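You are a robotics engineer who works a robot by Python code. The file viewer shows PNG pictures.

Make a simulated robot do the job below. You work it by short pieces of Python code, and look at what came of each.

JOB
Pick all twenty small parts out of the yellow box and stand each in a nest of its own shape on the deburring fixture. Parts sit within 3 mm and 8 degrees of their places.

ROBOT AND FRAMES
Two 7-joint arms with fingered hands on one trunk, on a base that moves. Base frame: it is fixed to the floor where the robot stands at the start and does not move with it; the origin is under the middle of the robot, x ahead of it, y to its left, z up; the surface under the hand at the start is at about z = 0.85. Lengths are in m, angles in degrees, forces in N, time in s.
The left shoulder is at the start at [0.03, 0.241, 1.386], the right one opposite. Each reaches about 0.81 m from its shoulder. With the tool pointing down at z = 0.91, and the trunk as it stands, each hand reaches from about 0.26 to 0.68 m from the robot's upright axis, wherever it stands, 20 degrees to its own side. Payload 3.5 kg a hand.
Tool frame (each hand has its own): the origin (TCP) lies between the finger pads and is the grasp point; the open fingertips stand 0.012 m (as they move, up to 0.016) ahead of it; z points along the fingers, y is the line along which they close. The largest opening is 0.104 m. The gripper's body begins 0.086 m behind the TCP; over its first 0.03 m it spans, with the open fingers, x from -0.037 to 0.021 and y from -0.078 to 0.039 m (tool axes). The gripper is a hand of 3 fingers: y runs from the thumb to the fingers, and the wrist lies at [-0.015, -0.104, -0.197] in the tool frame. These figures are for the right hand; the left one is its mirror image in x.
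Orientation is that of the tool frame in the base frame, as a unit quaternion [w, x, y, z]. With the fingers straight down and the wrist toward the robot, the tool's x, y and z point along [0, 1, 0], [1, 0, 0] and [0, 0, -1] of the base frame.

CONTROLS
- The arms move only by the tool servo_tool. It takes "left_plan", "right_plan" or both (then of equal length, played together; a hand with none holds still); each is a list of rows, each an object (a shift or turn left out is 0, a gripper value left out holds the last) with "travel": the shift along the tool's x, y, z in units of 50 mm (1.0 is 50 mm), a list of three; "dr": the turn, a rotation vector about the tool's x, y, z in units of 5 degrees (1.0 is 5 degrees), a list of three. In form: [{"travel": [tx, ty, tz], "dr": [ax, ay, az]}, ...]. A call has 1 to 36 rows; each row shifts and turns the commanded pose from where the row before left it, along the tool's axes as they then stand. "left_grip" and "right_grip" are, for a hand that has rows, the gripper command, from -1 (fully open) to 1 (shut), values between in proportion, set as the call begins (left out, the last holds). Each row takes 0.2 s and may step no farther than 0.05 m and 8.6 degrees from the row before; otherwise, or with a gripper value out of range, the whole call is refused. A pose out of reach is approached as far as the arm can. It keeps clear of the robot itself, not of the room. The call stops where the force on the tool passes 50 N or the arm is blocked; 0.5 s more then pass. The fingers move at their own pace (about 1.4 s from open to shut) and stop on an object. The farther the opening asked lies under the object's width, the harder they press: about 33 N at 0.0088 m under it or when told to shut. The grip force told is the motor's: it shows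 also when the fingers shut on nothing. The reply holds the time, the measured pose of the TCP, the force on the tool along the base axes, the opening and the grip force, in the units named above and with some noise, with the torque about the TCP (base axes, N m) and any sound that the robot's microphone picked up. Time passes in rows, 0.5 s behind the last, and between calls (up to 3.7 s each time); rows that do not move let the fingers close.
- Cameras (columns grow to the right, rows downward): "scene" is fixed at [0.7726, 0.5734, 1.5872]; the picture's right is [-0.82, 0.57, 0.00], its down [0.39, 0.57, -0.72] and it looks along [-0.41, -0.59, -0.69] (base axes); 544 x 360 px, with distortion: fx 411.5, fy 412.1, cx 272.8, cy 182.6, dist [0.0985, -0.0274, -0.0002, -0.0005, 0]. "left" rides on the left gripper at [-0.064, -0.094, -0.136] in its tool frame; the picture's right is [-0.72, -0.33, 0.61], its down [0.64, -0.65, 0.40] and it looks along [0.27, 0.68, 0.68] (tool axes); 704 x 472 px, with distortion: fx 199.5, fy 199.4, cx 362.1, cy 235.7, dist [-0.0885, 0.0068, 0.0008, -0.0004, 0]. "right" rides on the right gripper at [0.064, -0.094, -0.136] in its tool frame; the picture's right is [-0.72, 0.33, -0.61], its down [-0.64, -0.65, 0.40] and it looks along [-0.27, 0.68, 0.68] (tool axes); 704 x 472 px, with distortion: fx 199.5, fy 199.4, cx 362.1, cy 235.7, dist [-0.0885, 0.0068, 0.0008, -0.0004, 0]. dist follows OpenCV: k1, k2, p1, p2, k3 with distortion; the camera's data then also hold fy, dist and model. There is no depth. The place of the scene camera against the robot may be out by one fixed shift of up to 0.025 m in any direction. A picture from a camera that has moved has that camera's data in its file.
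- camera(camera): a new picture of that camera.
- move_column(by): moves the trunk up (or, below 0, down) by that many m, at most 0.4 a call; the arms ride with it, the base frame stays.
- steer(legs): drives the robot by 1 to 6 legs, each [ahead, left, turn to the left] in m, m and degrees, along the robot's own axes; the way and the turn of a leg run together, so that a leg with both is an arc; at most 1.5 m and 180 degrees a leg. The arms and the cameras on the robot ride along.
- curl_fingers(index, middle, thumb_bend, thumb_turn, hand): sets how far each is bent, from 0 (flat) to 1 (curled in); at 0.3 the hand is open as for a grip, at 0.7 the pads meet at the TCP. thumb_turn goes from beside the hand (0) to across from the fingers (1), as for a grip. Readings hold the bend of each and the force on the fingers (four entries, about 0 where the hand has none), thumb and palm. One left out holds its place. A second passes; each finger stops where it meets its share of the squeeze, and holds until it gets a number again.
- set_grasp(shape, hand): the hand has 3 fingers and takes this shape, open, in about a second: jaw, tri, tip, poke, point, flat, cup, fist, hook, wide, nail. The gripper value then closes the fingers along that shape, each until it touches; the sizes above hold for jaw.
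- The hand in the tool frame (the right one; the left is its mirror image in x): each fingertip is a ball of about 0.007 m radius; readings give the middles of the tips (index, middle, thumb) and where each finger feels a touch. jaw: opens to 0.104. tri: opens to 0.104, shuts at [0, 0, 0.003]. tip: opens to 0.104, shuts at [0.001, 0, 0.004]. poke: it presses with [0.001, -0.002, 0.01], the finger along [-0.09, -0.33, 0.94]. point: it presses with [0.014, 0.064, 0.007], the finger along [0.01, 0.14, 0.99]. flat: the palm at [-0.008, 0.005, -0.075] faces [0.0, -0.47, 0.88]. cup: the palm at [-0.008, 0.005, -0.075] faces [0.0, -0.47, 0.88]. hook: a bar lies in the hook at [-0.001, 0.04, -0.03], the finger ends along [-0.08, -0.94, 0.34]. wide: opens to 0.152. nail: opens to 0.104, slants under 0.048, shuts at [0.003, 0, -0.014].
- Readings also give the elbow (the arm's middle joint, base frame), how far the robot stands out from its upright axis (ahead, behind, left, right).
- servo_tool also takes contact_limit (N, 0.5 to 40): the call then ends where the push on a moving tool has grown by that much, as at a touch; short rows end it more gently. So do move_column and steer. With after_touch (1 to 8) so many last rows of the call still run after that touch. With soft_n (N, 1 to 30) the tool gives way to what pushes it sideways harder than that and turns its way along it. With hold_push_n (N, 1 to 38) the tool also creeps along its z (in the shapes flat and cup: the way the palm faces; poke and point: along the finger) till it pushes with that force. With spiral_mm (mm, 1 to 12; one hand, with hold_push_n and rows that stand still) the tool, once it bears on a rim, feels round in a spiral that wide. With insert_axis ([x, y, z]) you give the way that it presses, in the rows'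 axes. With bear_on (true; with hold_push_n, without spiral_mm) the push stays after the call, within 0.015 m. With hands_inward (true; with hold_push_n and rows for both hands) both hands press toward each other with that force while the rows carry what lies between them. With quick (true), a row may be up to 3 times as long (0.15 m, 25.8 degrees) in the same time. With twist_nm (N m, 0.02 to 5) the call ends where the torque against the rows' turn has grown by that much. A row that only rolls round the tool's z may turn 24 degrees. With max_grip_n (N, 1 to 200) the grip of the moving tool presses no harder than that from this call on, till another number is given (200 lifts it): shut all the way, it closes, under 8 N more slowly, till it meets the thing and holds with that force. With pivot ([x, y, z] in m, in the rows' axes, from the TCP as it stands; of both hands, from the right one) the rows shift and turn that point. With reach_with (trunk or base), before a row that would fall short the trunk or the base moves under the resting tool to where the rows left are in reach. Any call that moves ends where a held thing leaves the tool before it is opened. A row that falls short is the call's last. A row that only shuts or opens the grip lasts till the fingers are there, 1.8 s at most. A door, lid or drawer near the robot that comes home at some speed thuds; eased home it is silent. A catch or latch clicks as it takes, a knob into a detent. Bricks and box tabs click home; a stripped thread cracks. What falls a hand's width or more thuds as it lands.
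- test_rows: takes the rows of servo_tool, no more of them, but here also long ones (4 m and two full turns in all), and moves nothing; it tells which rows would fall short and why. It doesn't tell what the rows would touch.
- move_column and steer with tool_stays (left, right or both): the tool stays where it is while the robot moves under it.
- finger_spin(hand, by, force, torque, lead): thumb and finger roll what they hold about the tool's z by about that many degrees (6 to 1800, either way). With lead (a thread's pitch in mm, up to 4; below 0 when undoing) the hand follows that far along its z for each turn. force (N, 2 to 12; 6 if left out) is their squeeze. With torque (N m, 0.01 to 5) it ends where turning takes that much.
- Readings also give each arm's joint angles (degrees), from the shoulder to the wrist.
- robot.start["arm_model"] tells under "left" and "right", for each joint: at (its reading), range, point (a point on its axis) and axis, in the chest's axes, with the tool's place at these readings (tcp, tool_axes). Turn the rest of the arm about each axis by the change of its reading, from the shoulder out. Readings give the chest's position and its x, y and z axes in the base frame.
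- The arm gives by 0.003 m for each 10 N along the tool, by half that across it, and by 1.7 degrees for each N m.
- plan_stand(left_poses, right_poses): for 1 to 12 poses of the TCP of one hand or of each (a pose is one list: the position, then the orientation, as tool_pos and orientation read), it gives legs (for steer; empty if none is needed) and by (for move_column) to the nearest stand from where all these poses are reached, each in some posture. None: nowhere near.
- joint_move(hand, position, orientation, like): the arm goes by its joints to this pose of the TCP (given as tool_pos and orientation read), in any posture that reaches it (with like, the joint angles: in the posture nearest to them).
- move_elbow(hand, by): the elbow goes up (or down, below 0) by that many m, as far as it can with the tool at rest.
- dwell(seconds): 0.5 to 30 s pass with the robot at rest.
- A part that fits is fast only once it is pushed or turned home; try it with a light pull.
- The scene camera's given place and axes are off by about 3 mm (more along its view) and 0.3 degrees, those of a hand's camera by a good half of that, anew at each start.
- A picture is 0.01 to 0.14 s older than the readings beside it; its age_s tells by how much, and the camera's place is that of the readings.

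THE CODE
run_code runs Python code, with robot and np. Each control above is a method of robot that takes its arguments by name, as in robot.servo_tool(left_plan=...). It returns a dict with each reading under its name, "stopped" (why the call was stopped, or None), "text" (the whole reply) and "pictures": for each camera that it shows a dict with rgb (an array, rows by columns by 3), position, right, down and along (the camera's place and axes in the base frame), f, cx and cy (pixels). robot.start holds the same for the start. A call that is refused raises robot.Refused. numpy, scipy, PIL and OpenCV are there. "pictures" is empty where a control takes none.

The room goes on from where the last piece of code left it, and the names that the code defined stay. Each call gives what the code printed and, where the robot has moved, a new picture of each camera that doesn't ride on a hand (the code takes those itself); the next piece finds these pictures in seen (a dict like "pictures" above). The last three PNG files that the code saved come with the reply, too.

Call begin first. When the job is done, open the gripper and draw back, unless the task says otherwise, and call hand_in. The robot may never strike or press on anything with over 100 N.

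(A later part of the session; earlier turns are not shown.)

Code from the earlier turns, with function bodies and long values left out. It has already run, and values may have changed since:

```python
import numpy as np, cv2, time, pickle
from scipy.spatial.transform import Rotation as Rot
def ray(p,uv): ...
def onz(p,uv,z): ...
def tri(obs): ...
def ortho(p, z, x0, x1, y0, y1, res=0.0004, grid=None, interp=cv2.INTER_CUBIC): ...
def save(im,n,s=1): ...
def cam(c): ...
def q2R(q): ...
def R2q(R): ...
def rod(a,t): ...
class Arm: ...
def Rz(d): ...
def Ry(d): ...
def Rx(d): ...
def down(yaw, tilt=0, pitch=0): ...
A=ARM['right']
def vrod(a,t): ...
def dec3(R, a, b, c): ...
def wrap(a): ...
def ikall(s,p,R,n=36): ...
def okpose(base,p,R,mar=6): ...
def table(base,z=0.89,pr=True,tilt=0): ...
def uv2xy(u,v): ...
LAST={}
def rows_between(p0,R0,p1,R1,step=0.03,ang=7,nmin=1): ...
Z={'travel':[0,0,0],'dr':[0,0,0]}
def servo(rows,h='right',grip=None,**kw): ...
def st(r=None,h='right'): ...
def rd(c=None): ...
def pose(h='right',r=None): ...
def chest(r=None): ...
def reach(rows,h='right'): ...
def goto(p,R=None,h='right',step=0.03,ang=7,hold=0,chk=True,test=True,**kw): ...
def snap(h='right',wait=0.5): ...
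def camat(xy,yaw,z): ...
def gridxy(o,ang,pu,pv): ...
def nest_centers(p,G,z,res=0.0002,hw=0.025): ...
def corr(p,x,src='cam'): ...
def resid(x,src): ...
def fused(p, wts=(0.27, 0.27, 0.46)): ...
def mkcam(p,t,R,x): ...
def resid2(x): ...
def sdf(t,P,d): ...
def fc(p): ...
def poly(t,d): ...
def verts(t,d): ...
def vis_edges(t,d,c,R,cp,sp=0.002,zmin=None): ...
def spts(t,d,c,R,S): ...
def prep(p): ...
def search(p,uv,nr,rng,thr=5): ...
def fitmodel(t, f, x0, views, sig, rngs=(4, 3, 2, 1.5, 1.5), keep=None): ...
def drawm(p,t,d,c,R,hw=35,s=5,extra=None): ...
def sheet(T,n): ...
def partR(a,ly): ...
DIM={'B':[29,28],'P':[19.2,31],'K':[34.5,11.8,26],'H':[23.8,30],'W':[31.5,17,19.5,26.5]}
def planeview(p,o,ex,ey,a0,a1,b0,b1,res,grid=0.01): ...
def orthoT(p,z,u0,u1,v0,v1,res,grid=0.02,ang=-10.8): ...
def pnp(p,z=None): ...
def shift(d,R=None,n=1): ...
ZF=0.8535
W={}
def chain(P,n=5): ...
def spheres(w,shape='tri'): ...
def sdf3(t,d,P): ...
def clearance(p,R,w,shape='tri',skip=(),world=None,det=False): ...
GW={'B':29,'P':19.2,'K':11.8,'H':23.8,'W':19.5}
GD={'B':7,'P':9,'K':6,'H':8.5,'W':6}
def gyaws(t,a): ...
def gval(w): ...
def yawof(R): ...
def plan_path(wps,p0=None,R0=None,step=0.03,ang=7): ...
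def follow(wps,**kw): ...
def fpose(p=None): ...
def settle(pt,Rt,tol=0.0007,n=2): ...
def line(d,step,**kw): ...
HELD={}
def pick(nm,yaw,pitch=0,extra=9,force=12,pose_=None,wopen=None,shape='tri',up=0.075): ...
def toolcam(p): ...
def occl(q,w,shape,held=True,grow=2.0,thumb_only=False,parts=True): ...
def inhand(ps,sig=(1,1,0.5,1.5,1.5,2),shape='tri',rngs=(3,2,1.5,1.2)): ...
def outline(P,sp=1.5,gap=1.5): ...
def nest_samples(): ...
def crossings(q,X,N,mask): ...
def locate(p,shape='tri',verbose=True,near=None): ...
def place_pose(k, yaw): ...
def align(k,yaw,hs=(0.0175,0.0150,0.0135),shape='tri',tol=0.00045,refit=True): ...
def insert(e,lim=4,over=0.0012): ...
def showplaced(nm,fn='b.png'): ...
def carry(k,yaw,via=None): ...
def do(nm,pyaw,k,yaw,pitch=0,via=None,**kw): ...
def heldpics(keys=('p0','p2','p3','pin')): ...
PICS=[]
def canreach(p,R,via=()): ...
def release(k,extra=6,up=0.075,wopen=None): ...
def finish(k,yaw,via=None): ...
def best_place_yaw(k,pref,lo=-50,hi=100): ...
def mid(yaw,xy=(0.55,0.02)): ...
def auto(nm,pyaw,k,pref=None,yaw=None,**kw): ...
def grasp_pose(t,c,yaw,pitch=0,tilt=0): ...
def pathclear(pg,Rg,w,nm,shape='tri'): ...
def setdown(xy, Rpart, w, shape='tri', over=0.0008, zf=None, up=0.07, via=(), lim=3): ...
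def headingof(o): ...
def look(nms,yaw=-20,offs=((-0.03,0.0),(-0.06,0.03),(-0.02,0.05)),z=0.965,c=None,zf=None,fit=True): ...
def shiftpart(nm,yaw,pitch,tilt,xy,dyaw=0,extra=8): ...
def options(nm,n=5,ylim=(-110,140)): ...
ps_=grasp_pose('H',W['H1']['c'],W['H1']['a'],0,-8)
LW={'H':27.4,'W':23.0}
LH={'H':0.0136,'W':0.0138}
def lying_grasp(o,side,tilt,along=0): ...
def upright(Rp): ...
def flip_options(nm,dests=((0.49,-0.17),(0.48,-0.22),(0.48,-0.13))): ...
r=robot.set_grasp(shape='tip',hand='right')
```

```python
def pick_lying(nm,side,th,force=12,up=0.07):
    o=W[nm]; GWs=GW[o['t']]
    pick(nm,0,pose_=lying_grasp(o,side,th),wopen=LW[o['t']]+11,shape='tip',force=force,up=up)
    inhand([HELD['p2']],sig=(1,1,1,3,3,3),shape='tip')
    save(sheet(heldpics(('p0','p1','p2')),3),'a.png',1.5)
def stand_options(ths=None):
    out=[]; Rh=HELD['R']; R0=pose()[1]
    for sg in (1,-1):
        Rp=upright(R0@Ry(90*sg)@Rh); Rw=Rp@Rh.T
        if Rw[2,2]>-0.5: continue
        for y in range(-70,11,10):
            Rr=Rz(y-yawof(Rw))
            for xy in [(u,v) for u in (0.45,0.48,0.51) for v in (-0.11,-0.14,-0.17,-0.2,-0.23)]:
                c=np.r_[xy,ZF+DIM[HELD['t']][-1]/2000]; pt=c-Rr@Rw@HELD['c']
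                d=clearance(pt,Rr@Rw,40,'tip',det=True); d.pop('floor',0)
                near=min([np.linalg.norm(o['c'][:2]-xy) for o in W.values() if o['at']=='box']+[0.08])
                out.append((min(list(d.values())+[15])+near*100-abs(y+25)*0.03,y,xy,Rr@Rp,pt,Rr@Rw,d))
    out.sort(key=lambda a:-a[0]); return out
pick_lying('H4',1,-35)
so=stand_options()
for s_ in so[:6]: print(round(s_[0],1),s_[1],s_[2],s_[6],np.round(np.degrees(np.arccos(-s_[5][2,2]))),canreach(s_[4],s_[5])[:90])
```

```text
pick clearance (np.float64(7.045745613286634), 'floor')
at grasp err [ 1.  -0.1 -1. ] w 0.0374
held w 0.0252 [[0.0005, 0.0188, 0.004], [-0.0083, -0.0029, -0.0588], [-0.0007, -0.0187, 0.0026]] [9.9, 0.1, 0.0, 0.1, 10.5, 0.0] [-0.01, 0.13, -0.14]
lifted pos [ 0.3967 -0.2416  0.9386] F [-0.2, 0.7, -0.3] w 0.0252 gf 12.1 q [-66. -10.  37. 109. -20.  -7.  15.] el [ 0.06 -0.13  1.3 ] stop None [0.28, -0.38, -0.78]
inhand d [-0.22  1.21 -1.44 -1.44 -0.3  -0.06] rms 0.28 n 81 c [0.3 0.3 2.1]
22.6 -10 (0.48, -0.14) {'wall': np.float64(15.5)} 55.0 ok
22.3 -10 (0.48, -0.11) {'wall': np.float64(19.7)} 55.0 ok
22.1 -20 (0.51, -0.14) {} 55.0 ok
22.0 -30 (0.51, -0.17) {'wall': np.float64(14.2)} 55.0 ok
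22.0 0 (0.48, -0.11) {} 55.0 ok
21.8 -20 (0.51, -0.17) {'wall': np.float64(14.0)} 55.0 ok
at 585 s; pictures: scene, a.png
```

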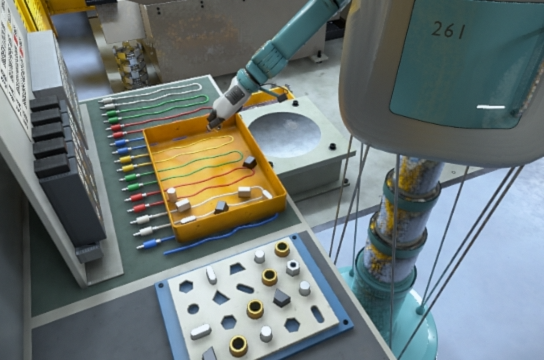

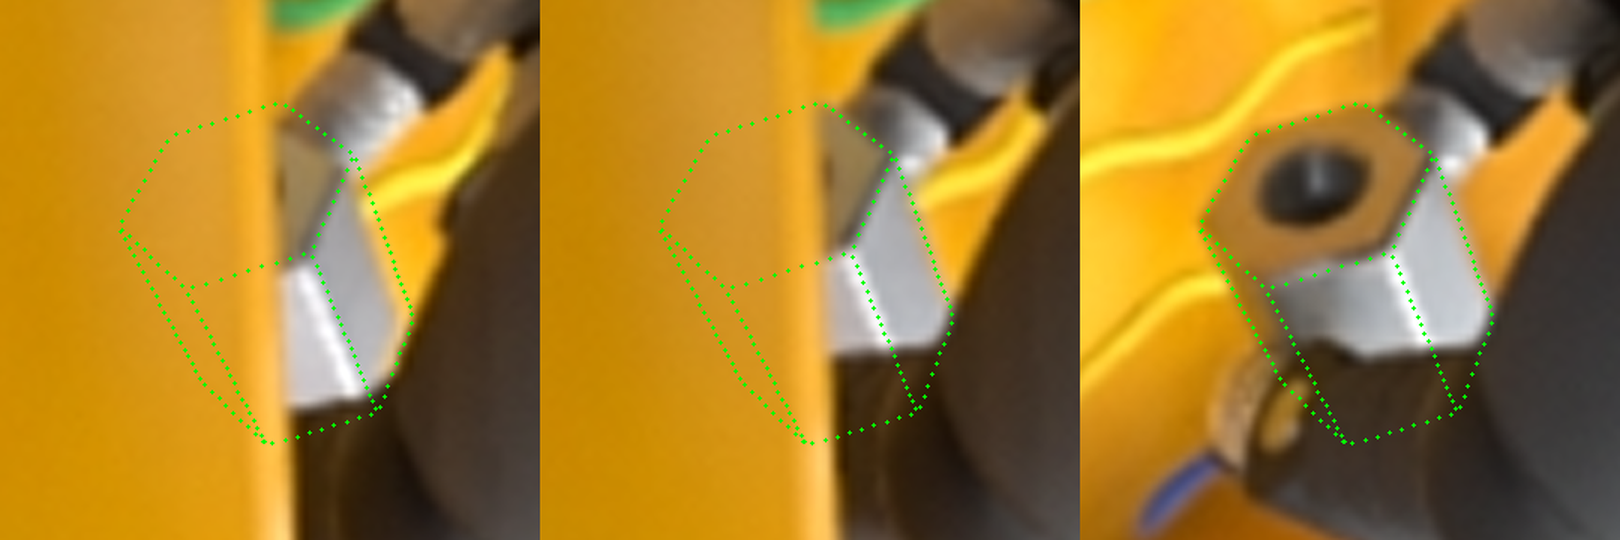

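```python
def stand(s_):
    nm=HELD['nm']; t=HELD['t']; _,y,xy,Rp,pt,Rw,_=s_
    p0,R0=pose(); goto(p0+[0,0,0.015]); Rm=R0@Rot.from_rotvec(Rot.from_matrix(R0.T@Rw).as_rotvec()/2).as_matrix()
    goto([*((p0[:2]+pt[:2])/2),0.96],Rm,ang=5); goto(pt+[0,0,0.08],Rw,ang=5); print(st())
    p=snap(); HELD['p2']=p; inhand([p],sig=(1,1,1,4,4,4),shape='tip')
    Rp=upright(Rw@HELD['R'])
    setdown(xy,Rp,LW[t]+14,'tip',up=0.08)
    o=W[nm]; o['ly']=0; o['a']=headingof(o); o['R']=Rz(o['a'])
    save(sheet(PICS[-1],3),'b.png',1.3)
stand(so[0])
goto([0.5,-0.16,0.965],down(-20),ang=5)
vs=look(['H4'])
```

```text
pos [ 0.4788 -0.1415  0.9486] F [0.3, -0.1, -0.6] w 0.0242 gf 12.0 q [-47.   8.  52.  73. 127. -59. -48.] el [ 0.17 -0.16  1.22] stop None
inhand d [-0.44  0.3  -0.41  0.92  1.99  0.28] rms 0.27 n 49 c [ 0.1 -0.6  3.1]
setdown clearance (np.float64(7.746724236858181), 'floor') yaw -10
down None [ 0.7 -0.1 -0.4] [0.24, -0.69, 1.58]
open 0.0424 [0.1, 0.0, 0.0, 0.0, 0.0, 0.1]
H4 [ 482.3 -143.1  852.9 -111.4] moved [  1.6  -3.   -0.6 -12.4] rms 0.32 347
at 611 s; pictures: scene, b.png, a.png
```

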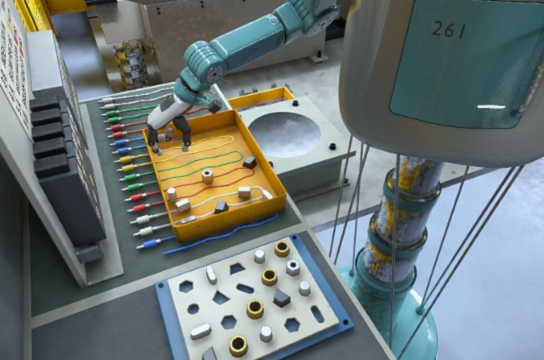

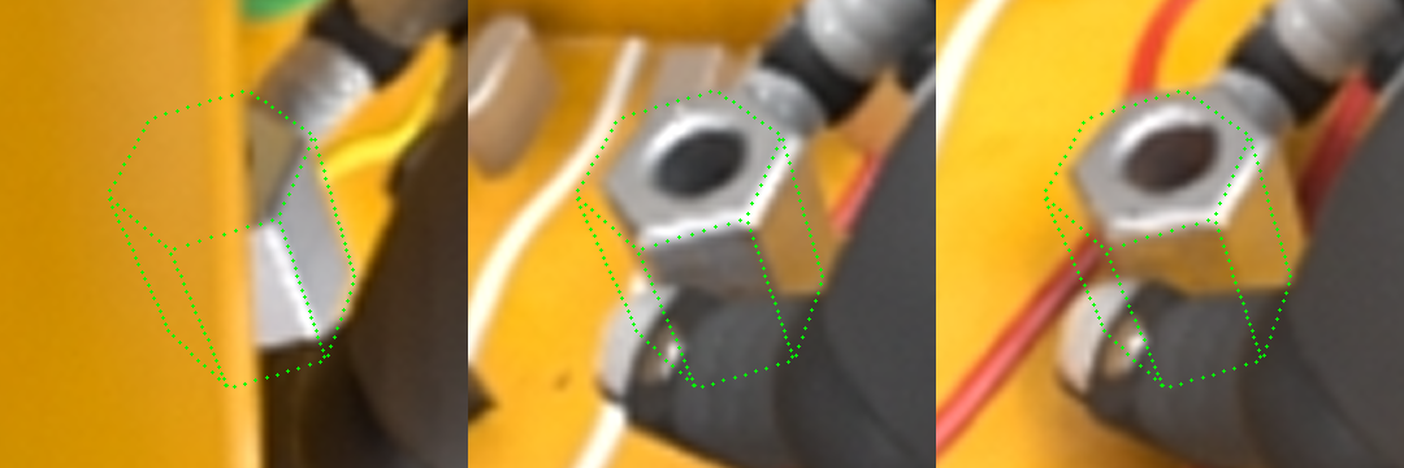

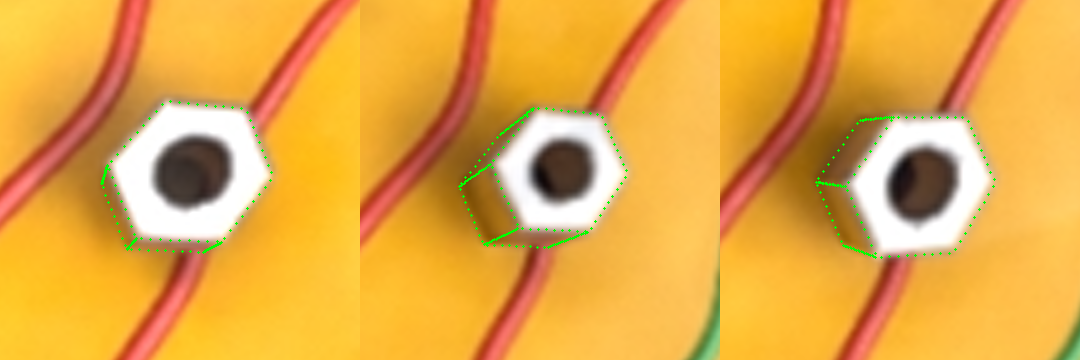

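```python
def shape(s):
    if LAST['r']['right_shape']!=s:
        assert pose()[0][2]>0.94
        LAST['r']=robot.set_grasp(shape=s,hand='right')
def nearyaw(nm,y): return min(gyaws(W[nm]['t'],W[nm]['a']),key=lambda v:abs(wrap(v-y)))
shape('tri')
auto('H4',nearyaw('H4',-45),14,yaw=-56)
mid(-20,(0.52,-0.08)); shape('tip')
for nm in ['H3','W3','W4','H2']: flip_options(nm)
```

```text
pick clearance (np.float64(15.999999999999904), 'floor')
at grasp err [-0.6 -0.3  0.9] w 0.0313
held w 0.0209 [[0.0092, 0.018, 0.003], [-0.0091, 0.0178, 0.0045], [-0.0001, -0.0169, 0.003]] [3.5, 4.8, 0.0, 0.0, 8.1, 0.0] [0.03, -0.42, -0.06]
lifted pos [ 0.4823 -0.144   0.9557] F [0.7, 0.2, -1.3] w 0.0193 gf 12.4 q [-55.  15.  23. 125. -10. -73.  93.] el [ 0.18 -0.19  1.26] stop None [0.45, -0.03, -1.06]
inhand d [-0.49  0.71 -0.03 -0.48 -0.01  0.78] rms 0.33 n 66 c [ 0.3  0.8 11.7]
place clearance (np.float64(5.51505026954646), 'floor') yaw -55
inhand d [-0.53  0.39 -0.01 -0.33  0.36  0.91] rms 0.34 n 123 c [ 0.3  0.5 11.7]
locate d [-0.3  0.4  0.1] [0. 0. 0.] n 121 rms 0.28
 align e [ 1.600e-01  1.000e-02 -1.869e+01] [-0.49  0.42 -0.03]
insert None [-1.3, 0.2, 2.7]
locate d [-0.5  0.1 -0.1] [0. 0. 0.] n 106 rms 0.23
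 left to seat [ 0.13 -0.05  0.29] [-0.05, -0.37, 2.29] [5.6, 5.8, 0.1, 0.1, 11.3, 0.1]
open 0.0315 [0.0, 0.1, 0.0, 0.1, 0.0, 0.0] [0.01, -0.15, 0.71]
  [0.0, 0.0, 0.0, 0.0, 0.0, 0.0]
== placed H4 14
H3 yaw 56 tilt -45 5.1 wall ok
H3 yaw 56 tilt -40 7.0 floor ok
H3 yaw 56 tilt -35 7.0 floor ok
H3 yaw 56 tilt -30 7.1 floor ok
H3 yaw 56 tilt 45 3.4 W3 ok
H3 yaw 56 tilt 50 0.9 W3 
H3 yaw 56 tilt 55 -0.7 W3 
H3 yaw 56 tilt 60 -2.4 W3 
H3 yaw -124 tilt -45 -0.4 wall 
H3 yaw -124 tilt -40 7.0 floor ok
H3 yaw -124 tilt -35 7.0 floor ok
H3 yaw -124 tilt -30 7.1 floor ok
H3 yaw -124 tilt 45 -4.9 wall 
H3 yaw -124 tilt 50 -8.6 wall 
H3 yaw -124 tilt 55 -10.8 wall 
H3 yaw -124 tilt 60 -11.6 wall 
W3 yaw 135 tilt -45 7.2 floor ok
W3 yaw 135 tilt -40 7.2 floor ok
W3 yaw 135 tilt -35 7.2 floor ok
W3 yaw 135 tilt -30 7.3 floor ok
W3 yaw 135 tilt 45 -10.2 wall 
W3 yaw 135 tilt 50 -10.5 panel 
W3 yaw 135 tilt 55 -15.9 panel 
W3 yaw 135 tilt 60 -20.6 panel 
W3 yaw -45 tilt -45 -8.2 wall 
W3 yaw -45 tilt -40 -5.1 wall 
W3 yaw -45 tilt -35 -1.2 wall 
W3 yaw -45 tilt -30 2.8 wall ok
W3 yaw -45 tilt 45 7.2 floor row 8 (row 8: joint 7 at its end (1 is at the shoulder); short by 0.02
W3 yaw -45 tilt 50 7.2 floor row 7, 8 (row 7: the arm would meet the robot's body; short by 0.036 m
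W3 yaw -45 tilt 55 -4.2 wall 
W3 yaw -45 tilt 60 -16.6 wall 
W4 yaw 116 tilt -45 -10.6 wall 
W4 yaw 116 tilt -40 -10.3 wall 
W4 yaw 116 tilt -35 -10.0 wall 
W4 yaw 116 tilt -30 -10.6 wall 
W4 yaw 116 tilt 45 2.1 wall ok
W4 yaw 116 tilt 50 2.1 wall ok
W4 yaw 116 tilt 55 2.1 wall ok
W4 yaw 116 tilt 60 1.2 wall ok
W4 yaw -64 tilt -45 0.4 wall 
W4 yaw -64 tilt -40 0.4 wall 
W4 yaw -64 tilt -35 0.4 wall 
W4 yaw -64 tilt -30 0.3 wall 
W4 yaw -64 tilt 45 -10.3 wall 
W4 yaw -64 tilt 50 -11.7 wall 
W4 yaw -64 tilt 55 -10.8 wall 
W4 yaw -64 tilt 60 -11.3 wall 
H2 yaw 88 tilt -45 -0.2 P1 
H2 yaw 88 tilt -40 -0.3 P1 
H2 yaw 88 tilt -35 -0.4 P1 
H2 yaw 88 tilt -30 -0.7 P1 
H2 yaw 88 tilt 45 -55.0 panel 
H2 yaw 88 tilt 50 -55.0 panel 
H2 yaw 88 tilt 55 -55.0 panel 
H2 yaw 88 tilt 60 -55.0 panel 
H2 yaw -92 tilt -45 -25.2 panel 
H2 yaw -92 tilt -40 -11.6 panel 
H2 yaw -92 tilt -35 -9.3 wall 
H2 yaw -92 tilt -30 -9.5 P1 
H2 yaw -92 tilt 45 0.4 P1 
H2 yaw -92 tilt 50 0.7 P1 
H2 yaw -92 tilt 55 1.0 P1 
H2 yaw -92 tilt 60 -2.0 wall
at 645 s; pictures: scene, b.png
```

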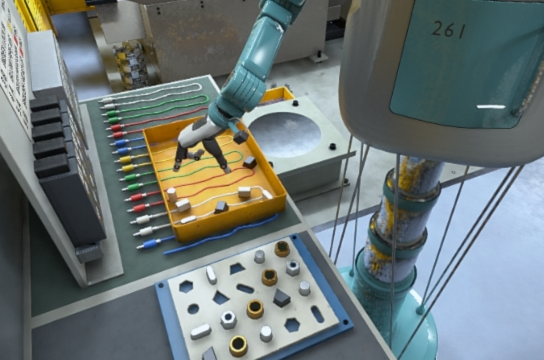

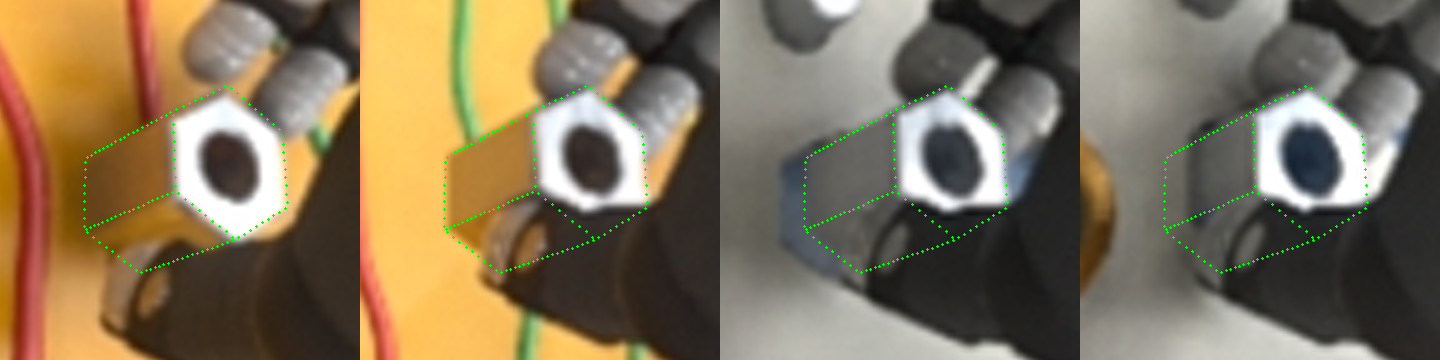

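```python
vs=look(['H3','K2','W4','W3'],yaw=-45,c=np.array([0.41,-0.05,0]),offs=((-0.06,-0.01),(-0.02,0.0),(0.0,-0.05),(-0.05,-0.04)),z=0.96)
```

```text
H3 [432.2 -47.  853.2 -35.5] moved [-0.2  0.4 -0.3 -1.2] rms 0.35 492
K2 [396.8   1.4 853.4  89.7] moved [ 0.2 -0.5 -0.1 -1. ] rms 0.37 350
W4 [ 361.4 -135.9  854.    24.8] moved [ 0.5  0.3  0.5 -0.8] rms 0.33 461
W3 [504.8 -36.5 853.7  46. ] moved [0.2 0.2 0.2 1.2] rms 0.35 539
at 651 s; pictures: scene, a.png
```

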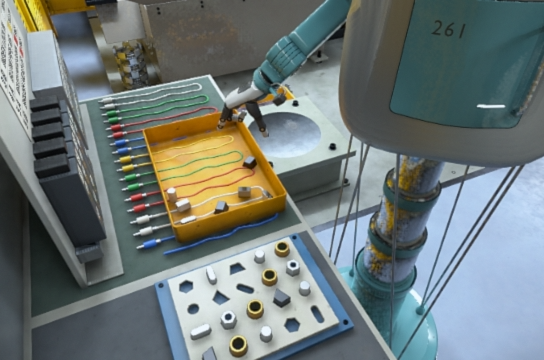

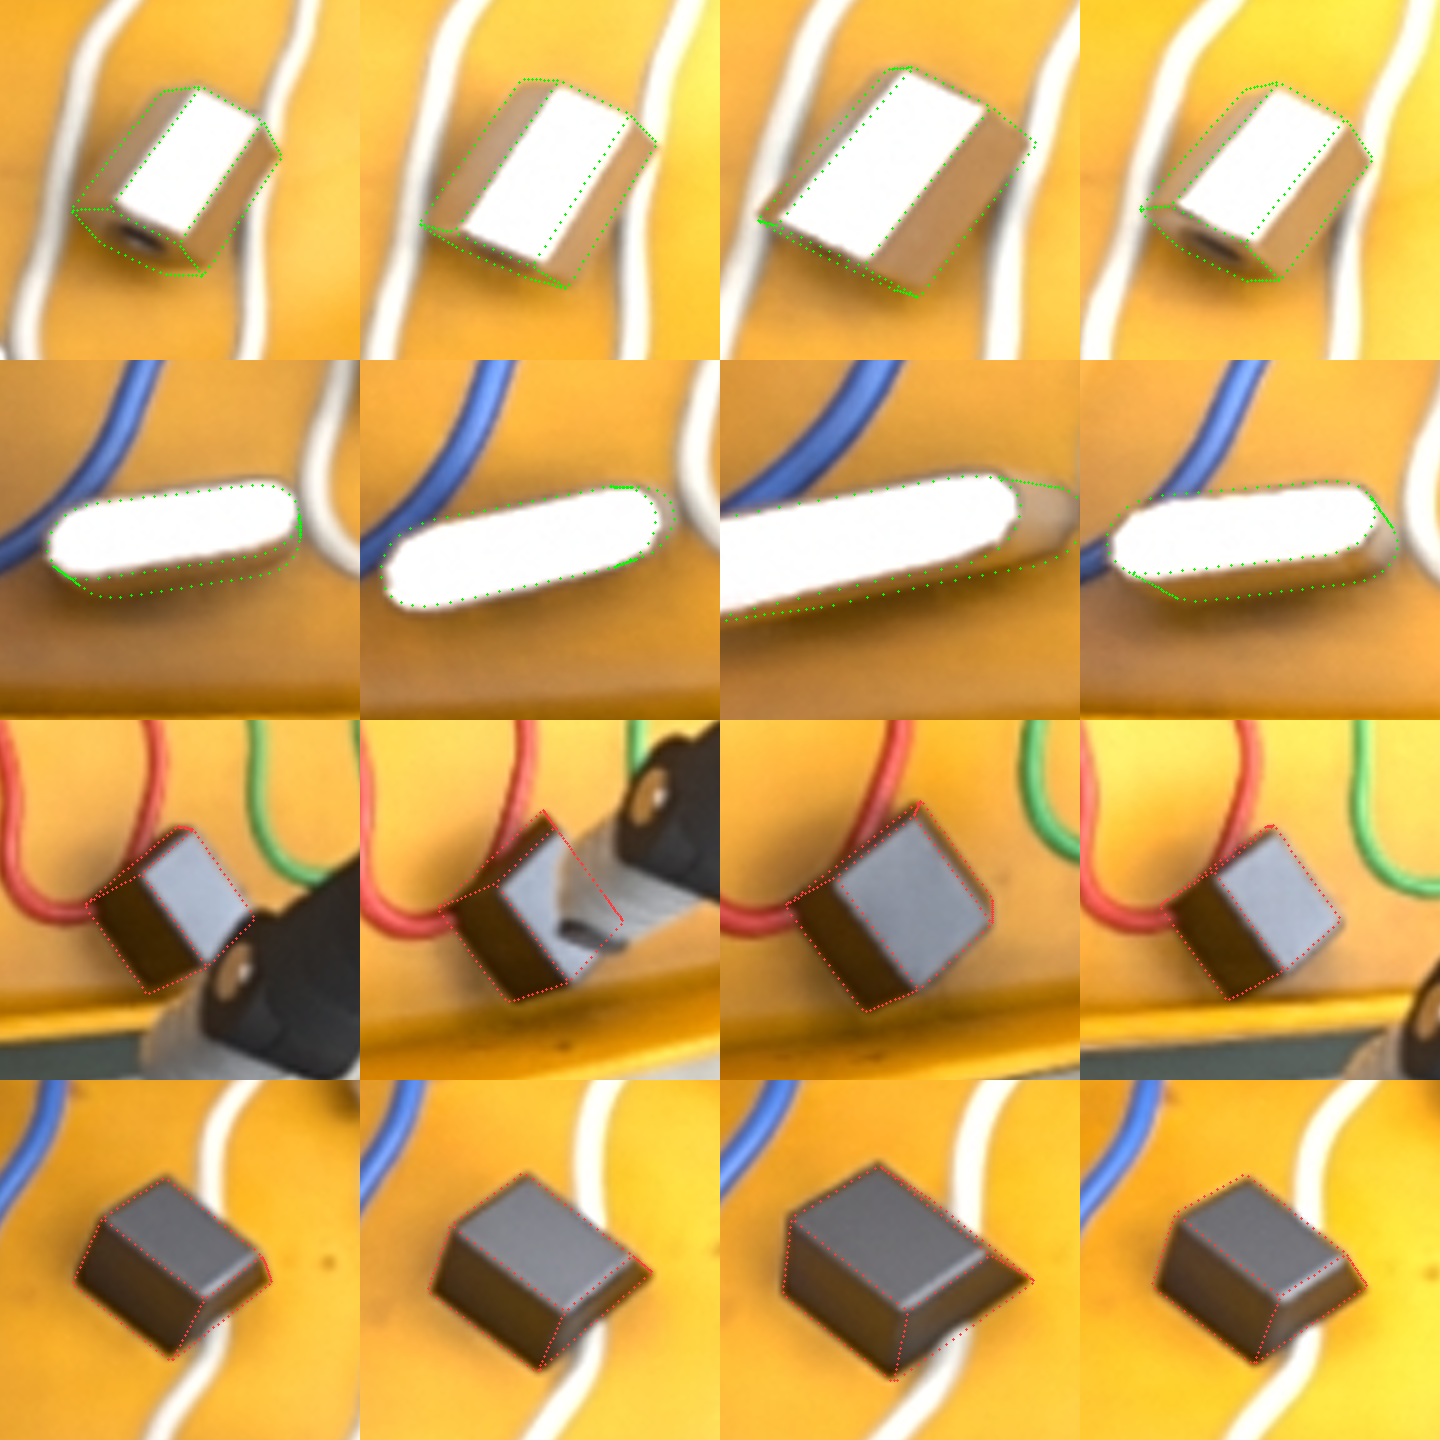

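```python
LH['H']=0.0140
def flip(nm,side,th,force=7,pre=None):
    pg,Rg=lying_grasp(W[nm],side,th)
    goto(pre or [0.5,-0.1,0.965],down(yawof(Rg) if abs(yawof(Rg))<70 else yawof(Rg)/2),ang=6)
    pick_lying(nm,side,th,force=force)
    so=stand_options()
    for s_ in so[:12]:
        ok=canreach(s_[4],s_[5]); print(round(s_[0],1),s_[1],s_[2],s_[6],np.round(np.degrees(np.arccos(-s_[5][2,2]))),ok[:90])
        if ok=='ok': break
    else: raise RuntimeError('no stand')
    stand(s_); goto([0.5,-0.16,0.965],down(-20),ang=5)
    return look([nm])
vs=flip('H3',1,-38)
```

```text
pick clearance (np.float64(7.436403226081965), 'floor')
at grasp err [ 0.2  0.4 -0. ] w 0.0397
held w 0.0253 [[0.0001, 0.0189, 0.0038], [-0.0092, -0.0038, -0.0575], [0.0002, -0.0204, 0.0032]] [5.2, 0.0, 0.1, 0.0, 5.5, 0.0] [-0.22, -0.25, 0.85]
lifted pos [ 0.4303 -0.0445  0.8987] F [0.7, 0.4, 0.6] w 0.0000 gf 7.6 q [-58.  -8.  18. 110.  38.  -1. -75.] el [ 0.09 -0.11  1.26] stop None [-0.12, -0.3, -0.13]
inhand d [-0.16  0.14 -0.31  0.6   0.16  0.99] rms 0.31 n 25 c [ 1.2 -0.2  4.8]
22.9 -30 (0.51, -0.17) {} 52.0 ok
pos [ 0.5082 -0.1743  0.951 ] F [-0.6, 0.3, 0.3] w 0.0000 gf 7.0 q [-59.  13.  34.  82. -10.  29. 111.] el [ 0.16 -0.19  1.27] stop None
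inhand d [-0.26  0.56 -0.46  1.18  1.66  2.29] rms 0.24 n 26 c [1.1 0.2 4.7]
setdown clearance (np.float64(7.3108414214595445), 'floor') yaw -30
down None [ 0.8  0.1 -0.8] [0.13, 0.36, -0.02]
open 0.0401 [0.1, 0.0, 0.0, 0.0, 0.0, 0.0]
Traceback (most recent call last):
  File "code49", line 13, in <module>
    vs=flip('H3',1,-38)
  File "code49", line 11, in flip
    stand(s_); goto([0.5,-0.16,0.965],down(-20),ang=5)
               ~~~~^^^^^^^^^^^^^^^^^^^^^^^^^^^^^^^^^^^
  File "code14", line 10, in goto
    if s: raise RuntimeError('UNREACH '+s)
          ^^^^^^^^^^^^^^^^^^^^^^^^^^^^^^^^
RuntimeError: UNREACH row 7, 8, 9, 10, 11 (row 7: the arm would meet the robot's body; short by 0.002 m and 4.0 degrees; another posture of the arm reaches the last pose; with reach_with the robot looks for a place from which the rows are in reach)
at 690 s; pictures: scene, a.png, b.png
```

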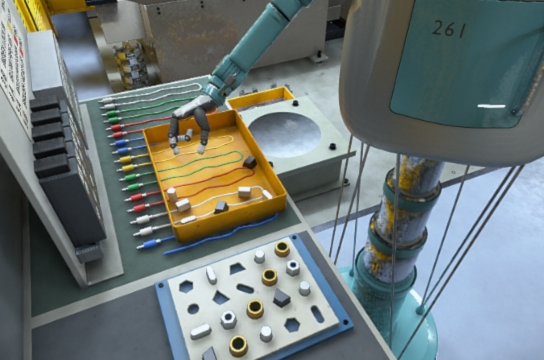

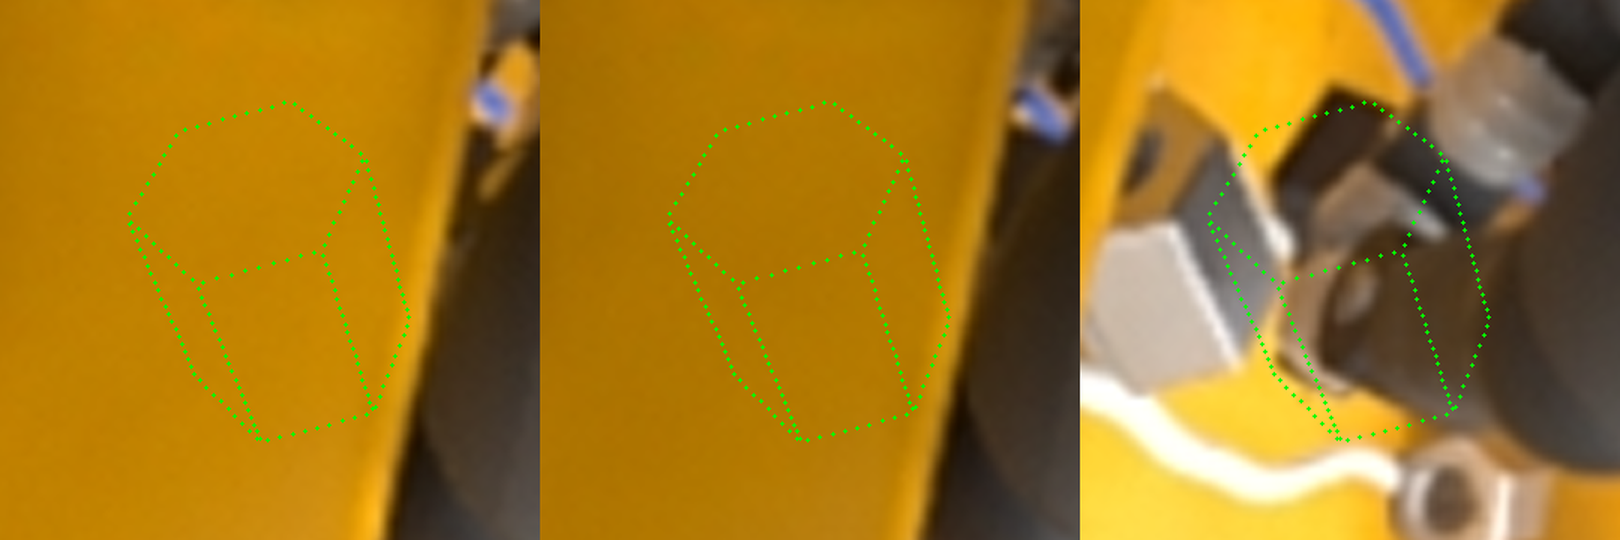

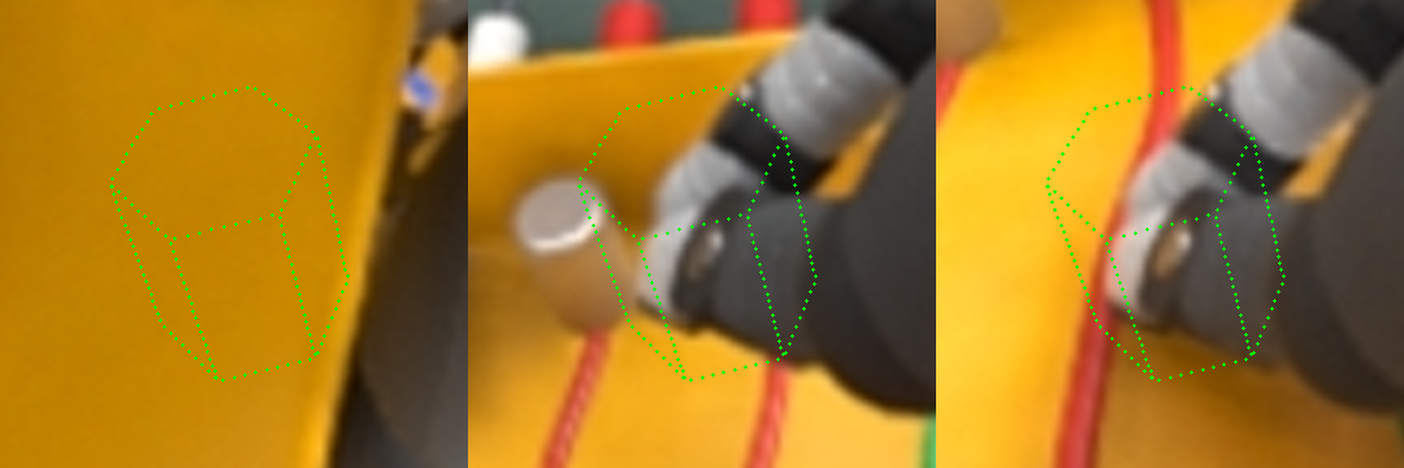

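```python
W['H3'].update(at='box',ly=1,c=W['H3']['c0'].copy(),R=partR(-35.5,1)); HELD.clear()
p0,R0=pose(); r=goto(p0+[0,0,0.09]); print(st())
q0=np.array(r['right_joint angles']); c,Rc=chest()
pt=np.array([0.53,-0.17,1.03]); Q,m,E=ikall(A,Rc.T@(pt-c),Rc.T@down(-20),72); k=(Q[:,5]<0)&(m>8); Q=Q[k]; q1=Q[np.abs(Q-q0).max(1).argmin()]; print(np.round(q1))
print(np.round([c+Rc@A.fk(q0+(q1-q0)*s)[0] for s in np.linspace(0,1,7)],3))
```

```text
pos [ 0.5078 -0.1732  1.0408] F [0.3, 0.0, 0.7] w 0.0401 gf 0.1 q [-67.   4.  47. 104. -40.  24. 141.] el [ 0.11 -0.19  1.3 ] stop None
[-57.  10.  48. 129.  21. -56.  40.]
[[ 0.508 -0.176  1.04 ]
 [ 0.548 -0.194  1.057]
 [ 0.572 -0.211  1.066]
 [ 0.581 -0.221  1.064]
 [ 0.576 -0.218  1.053]
 [ 0.558 -0.2    1.04 ]
 [ 0.53  -0.17   1.03 ]]
at 691 s; pictures: scene
```

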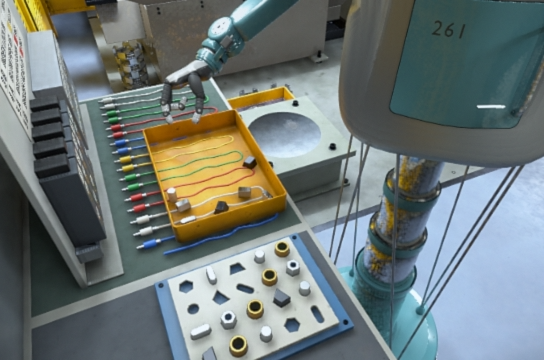

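```python
r=robot.joint_move(hand='right',position=[float(v) for v in pt],orientation=R2q(down(-20)),like=[float(v) for v in q1]); LAST['r']=r; print(st())
def held_ok():
    w=LAST['r']['right_width']
    if w<max(0.004,HELD['w']-0.0075): raise RuntimeError('LOST part, width %.4f'%w)
def lift(up=0.075):
    o=W[HELD['nm']]
    line([0,0,0.006],0.002); r=rd(); print(' first lift w',r['right_width'],r['right_mean force']); held_ok()
    r=line([0,0,up-0.006],0.012)
    p2=snap(); HELD['p2']=p2; print('lifted',st(),LAST['r']['right_mean force']); held_ok()
    o['at']='hand'; o['c0']=o['c'].copy(); o['c']=np.array([0,0,5.])
vs=look(['H3'],yaw=-45,z=0.96)
```

```text
pos [ 0.5305 -0.1704  1.0301] F [0.2, -0.7, 0.4] w 0.0401 gf 0.0 q [-58.  10.  48. 129.  21. -56.  40.] el [ 0.15 -0.19  1.26] stop None
H3 [432.2 -47.1 853.1 -36.3] moved [-0.1 -0.  -0.4 -0.8] rms 0.33 403
at 698 s; pictures: scene, a.png
```

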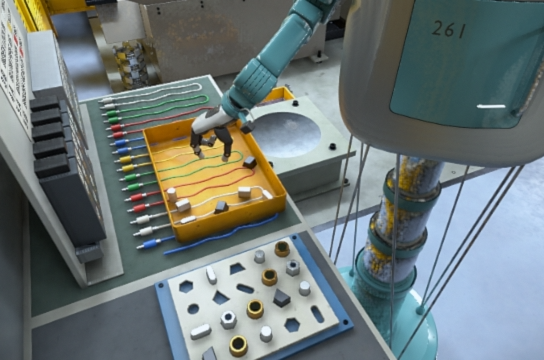

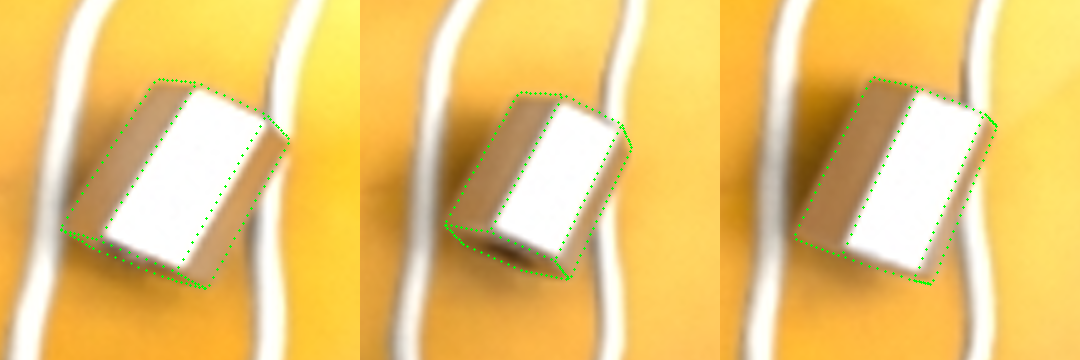

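```python
def lying_grasp(o,side,tilt,along=0):
    a=headingof(o); R=down(a+90*side,tilt); t=o['t']
    if t=='H':
        ax=o['R'][:,2]; R=min([rod(ax,np.radians(s*11))@R for s in (1,-1)],key=lambda M:M[2,1])
    g=np.r_[o['c'][:2],ZF+LH[t]]+along*o['R'][:,2]
    return g-R@np.array([0,0,0.0033]),R
LH['H']=0.0142; LW['H']=25
def q6s(p,R):
    c,Rc=chest(); Q,m,E=ikall(A,Rc.T@(p-c),Rc.T@R,36); k=(m>2)&(Q[:,5]<0)&(Q[:,0]<40)&(abs(Q[:,2])<80)
    return (round(Q[k,5].min()),round(Q[k,5].max())) if k.any() else None
for nm,side in [('H3',1),('H3',-1)]:
    for th in (-45,-40,-35,40,45,50):
        pg,Rg=lying_grasp(W[nm],side,th); d=[clearance(pg+[0,0,dz],Rg,36,'tip',skip=[nm]) for dz in np.arange(0,0.07,0.008)]
        print(nm,round(yawof(Rg)),th,{k:float(v) for k,v in clearance(pg,Rg,36,'tip',skip=[nm],det=True).items()},'%.1f %s'%min(d),q6s(pg,Rg),canreach(pg,Rg)[:60])
```

```text
H3 54 -45 {'wall': 7.9, 'floor': 3.9, 'K2': 13.8} 3.9 floor (-81, -5) ok
H3 54 -40 {'wall': 10.7, 'floor': 3.8, 'K2': 18.6} 3.8 floor (-76, -12) ok
H3 54 -35 {'wall': 13.5, 'floor': 3.8} 3.8 floor (-70, -17) ok
H3 54 40 {'floor': 3.8, 'W3': 2.3} 2.3 W3 (-106, -43) ok
H3 54 45 {'floor': 3.9, 'W3': 0.2} 0.2 W3 (-107, -51) ok
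H3 54 50 {'floor': 3.9, 'W3': -1.4} -1.4 W3 (-108, -58) ok
H3 -126 -45 {'wall': 15.5, 'floor': 3.9, 'W3': 17.6} 3.9 floor (-111, -69) ok
H3 -126 -40 {'floor': 3.8} 3.8 floor (-113, -65) ok
H3 -126 -35 {'floor': 3.8} 3.8 floor (-112, -62) ok
H3 -126 40 {'wall': -5.5, 'floor': 3.8, 'K2': 13.4} -5.5 wall (-106, -95) row 11, 12, 13 (row 11: the arm would meet the robot's body;
H3 -126 45 {'wall': -8.6, 'floor': 3.9, 'K2': 10.0} -8.6 wall (-108, -90) row 11, 12, 13, 14 (row 11: the arm would meet the robot's b
H3 -126 50 {'wall': -11.2, 'floor': 3.9, 'K2': 6.4} -11.2 wall (-110, -77) row 11, 12, 13, 14 (row 11: the arm would meet the robot's b
at 698 s; pictures: scene
```

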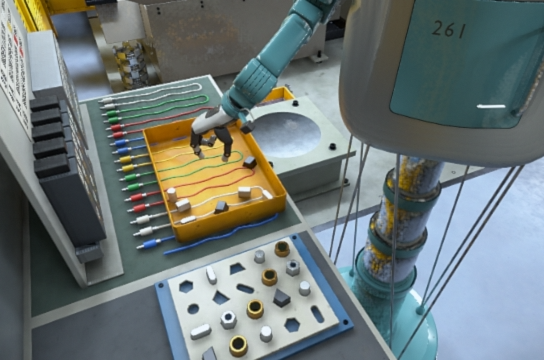

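```python
def end_grasp(o,flip_=0,pitch=0,tilt=0,h=0.0135):
    R=down(headingof(o)+180*flip_,tilt,pitch); g=np.r_[o['c'][:2],ZF+h]; return g-R@np.array([0,0,0.0033]),R
def end_options(nm,shp='tri',n=6):
    o=W[nm]; res=[]; w=DIM[o['t']][-1]+8
    for fl in (0,1):
        for pt in (0,-5,5,-10,10,-15,15,-20,20):
            for tl in (0,-10,10,-20,20):
                h=0.0135+0.0005*abs(pt)/5
                pg,Rg=end_grasp(o,fl,pt,tl,h); cl=pathclear(pg,Rg,w,nm,shp)
                res.append((min(cl[0],5)-abs(pt)*0.05-abs(tl)*0.05,fl,pt,tl,h,round(float(cl[0]),1),cl[1],round(yawof(Rg))))
    res.sort(reverse=True)
    for r_ in res[:n]: print(nm,shp,r_[1:],canreach(*end_grasp(o,*r_[1:5]))[:60])
    return res
shape('tri')
res=end_options('W3')
def relay(nm,g,xy,head,shp='tri'):
    o=W[nm]; w=DIM[o['t']][-1]+8; R0=o['R']; a=headingof(o)
    pick(nm,0,pose_=g,wopen=w,shape=shp,up=0.07); inhand([HELD['p2']],shape=shp)
    setdown(xy,Rz(wrap(head-a))@R0,w+2,shp); o['a']=headingof(o); save(sheet(PICS[-1],3),'b.png',1.3)
```

```text
W3 tri (1, 0, 0, 0.0135, 7.0, 'floor', -134) row 9, 10, 11 (row 9: the arm would meet the robot's body; s
W3 tri (0, 0, 0, 0.0135, 7.0, 'floor', 46) ok
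W3 tri (1, 5, 0, 0.014, 6.2, 'floor', -134) row 10, 11 (row 10: joint 6, 7 at its end (1 is at the shoul
W3 tri (1, -5, 0, 0.014, 5.3, 'floor', -134) row 9, 10, 11 (row 9: the arm would meet the robot's body; s
W3 tri (0, -5, 0, 0.014, 5.3, 'floor', 46) ok
W3 tri (1, 0, 10, 0.0135, 6.3, 'floor', -134) row 10, 11 (row 10: the arm would meet the robot's body; sho
at 699 s; pictures: scene
```

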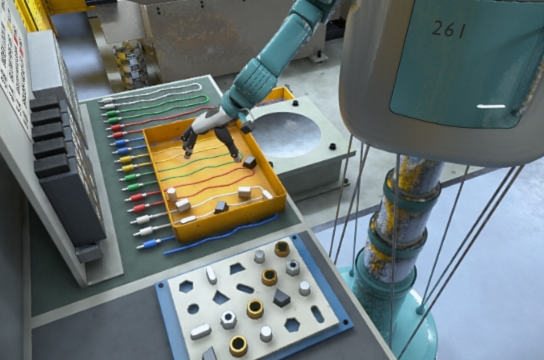

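```python
res=[]
for y in (-50,-40,-30,-20):
    for xy in [(u,v) for u in (0.47,0.49,0.51) for v in (-0.14,-0.16,-0.18,-0.2,-0.22)]:
        m=[]
        for th in (-45,45):
            d=clearance(np.r_[xy,ZF+0.015],down(y,th),38,'tip',skip=['W3'],det=True); d.pop('floor',0); m.append(min(list(d.values())+[20]))
        res.append((min(m),y,xy))
res.sort(reverse=True)
for r_ in res[:8]: print(r_,[q6s(np.r_[r_[2],0.87],down(r_[1],th)) for th in (-45,45)],[canreach(np.r_[r_[2],0.87],down(r_[1],th))[:50] for th in (-45,45)])
```

```text
(20, -20, (0.51, -0.2)) [(-87, -32), (-68, -45)] ['ok', 'row 5 (row 5: joint 1 at its end (1 is at the shou']
(20, -20, (0.51, -0.22)) [(-84, -31), (-69, -50)] ['ok', 'row 5 (row 5: joint 1 at its end (1 is at the shou']
(20, -20, (0.49, -0.18)) [(-92, -46), (-70, -41)] ['ok', 'row 5 (row 5: joint 1 at its end (1 is at the shou']
(20, -20, (0.49, -0.2)) [(-89, -38), (-70, -46)] ['ok', 'row 5 (row 5: joint 1 at its end (1 is at the shou']
(20, -20, (0.47, -0.18)) [(-93, -45), (-71, -42)] ['ok', 'row 5 (row 5: joint 1 at its end (1 is at the shou']
(20, -20, (0.47, -0.2)) [(-90, -43), (-72, -46)] ['ok', 'ok']
(20, -30, (0.51, -0.2)) [(-90, -42), (-68, -34)] ['ok', 'row 5 (row 5: joint 1 at its end (1 is at the shou']
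(20, -30, (0.49, -0.2)) [(-91, -41), (-71, -35)] ['ok', 'row 5 (row 5: joint 1 at its end (1 is at the shou']
at 699 s; pictures: scene
```

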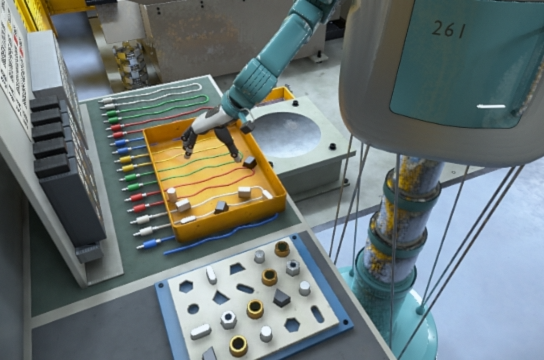

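```python
goto([0.53,-0.08,0.965],down(10))
relay('W3',end_grasp(W['W3'],0),(0.50,-0.18),70)
goto([0.52,-0.16,0.965],down(20),ang=5)
vs=look(['W3'])
```

```text
pick clearance (np.float64(6.999999999999893), 'floor')
at grasp err [-0.2 -0.1  0.8] w 0.0352
held w 0.0236 [[0.0081, 0.0183, 0.0037], [-0.0083, 0.0184, 0.0029], [0.0001, -0.0198, 0.003]] [5.2, 5.4, 0.0, 0.1, 10.7, 0.1] [-0.1, -0.11, 0.25]
 first lift w 0.0236 [0.02, 0.06, -1.3]
lifted pos [ 0.5045 -0.036   0.9414] F [1.0, 0.5, -1.2] w 0.0236 gf 11.9 q [-66.  45.  17. 114.  38. -14.   6.] el [ 0.29 -0.26  1.33] stop None [-0.08, 0.68, -1.19]
inhand d [-0.51 -0.92  0.15  0.19 -0.05 -0.34] rms 0.22 n 75 c [-0.8 -0.6  7.8]
setdown clearance (np.float64(7.681010373112083), 'floor') yaw 69
down touch [ 0.5  0.4 -0.1] [-0.31, -0.06, 0.71]
open 0.036 [0.1, 0.1, 0.0, 0.0, 0.1, 0.1]
W3 [ 500.4 -180.   853.9   69.4] moved [-0.1 -0.4  0.4 -0.6] rms 0.27 452
at 736 s; pictures: scene, b.png, a.png
```

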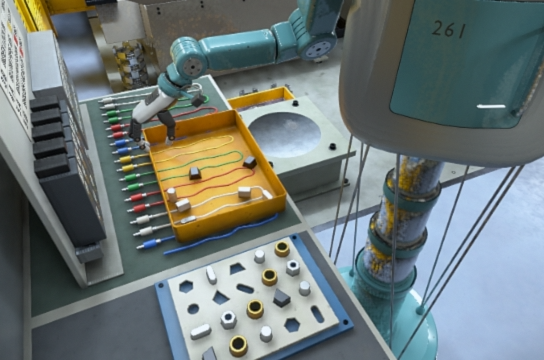

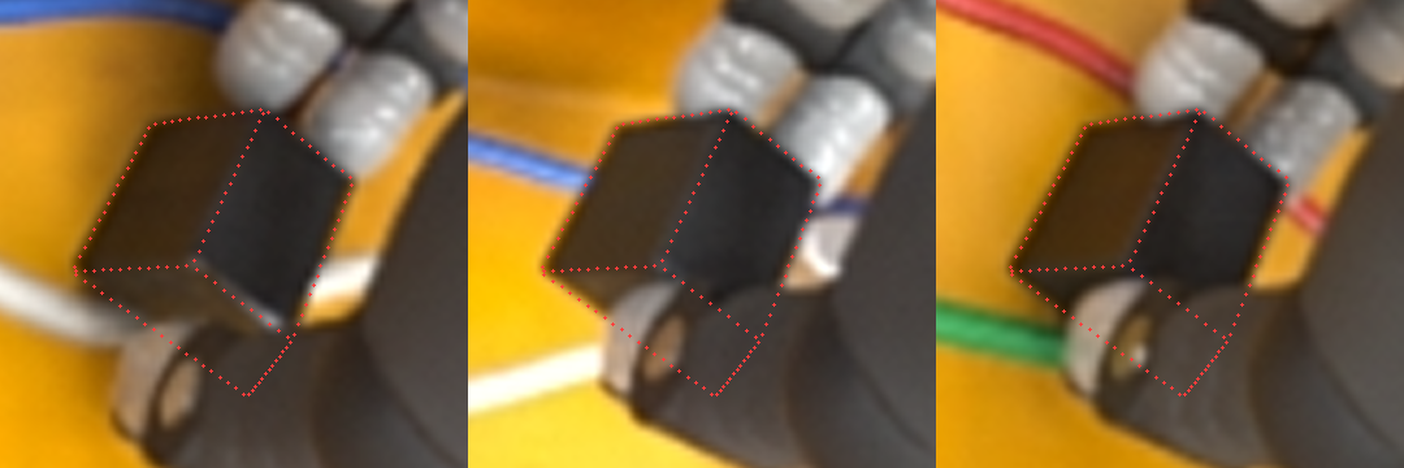

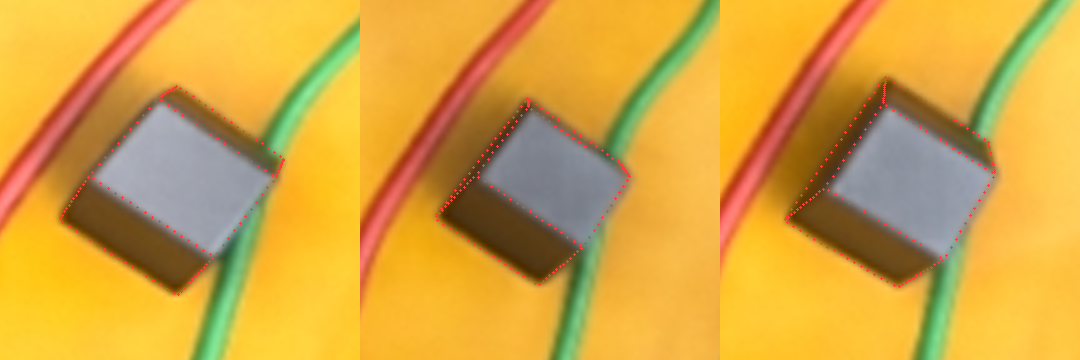

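```python
shape('tip'); LH['W']=0.0118; LW['W']=24
def pick_low(nm,side,th,force=12,up=0.07,lift_=0.016):
    o=W[nm]; t=o['t']; pg,Rg=lying_grasp(o,side,th); w=LW[t]+11
    cl=pathclear(pg,Rg,w,nm,'tip'); print('clear',cl); assert cl[0]>0.5
    goto(pg+[0,0,up],Rg,grip=gval(w),hold=2,ang=5); goto(pg+[0,0,0.022],Rg,step=0.015); settle(pg+[0,0,0.022],Rg)
    r=line([0,0,-0.022],0.002,contact_limit=3)
    if r['stopped']: raise RuntimeError('touch on the way down '+st())
    p0=snap(); t0,R0=fused(p0); print('at grasp err',np.round((t0-pg)*1000,1),st())
    r=servo([Z]*7,grip=1,max_grip_n=force); p1=snap(); t1,R1=fused(p1); r=LAST['r']; print('held w',r['right_width'],r['right_fingertips'],r['right_finger forces'],r['right_mean force'])
    HELD.clear(); HELD.update(nm=nm,t=t,c=R1.T@(o['c']-(t0+t1)/2),R=R1.T@o['R'],p0=p0,p1=p1,w=r['right_width'])
    r=line([0,0,lift_],0.002); print(' lift w',r['right_width']); held_ok()
    HELD['p2']=snap(); r=LAST['r']; print(' w',r['right_width'],r['right_mean force'],r['right_fingertips']); held_ok()
    o['at']='hand'; o['c0']=o['c'].copy(); o['c']=np.array([0,0,5.])
pick_low('W3',-1,-45)
r=robot.dwell(seconds=2); HELD['p3']=snap(); print(LAST['r']['right_width'])
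save(sheet(heldpics(('p0','p1','p2','p3')),4),'a.png',1.15)
```

```text
clear (np.float64(5.212132034355997), 'floor')
at grasp err [-1.3 -0.4  0.6] pos [ 0.5    -0.1775  0.8695] F [-0.1, -0.4, 1.0] w 0.0335 gf 0.1 q [-31.  12.  13.  91. -40. -75.  54.] el [ 0.23 -0.11  1.17] stop None
held w 0.0187 [[0.0008, 0.0158, 0.0036], [-0.0076, -0.0021, -0.0575], [0.0003, -0.0168, 0.0034]] [11.4, 0.0, 0.0, 0.0, 11.0, 0.0] [-0.3, -0.72, 1.98]
 lift w 0.0187
 w 0.0187 [0.39, -0.5, -1.13] [[0.0008, 0.0158, 0.0036], [-0.0076, -0.0021, -0.0575], [0.0013, -0.0172, 0.0037]]
0.0187
at 754 s; pictures: scene, a.png
```

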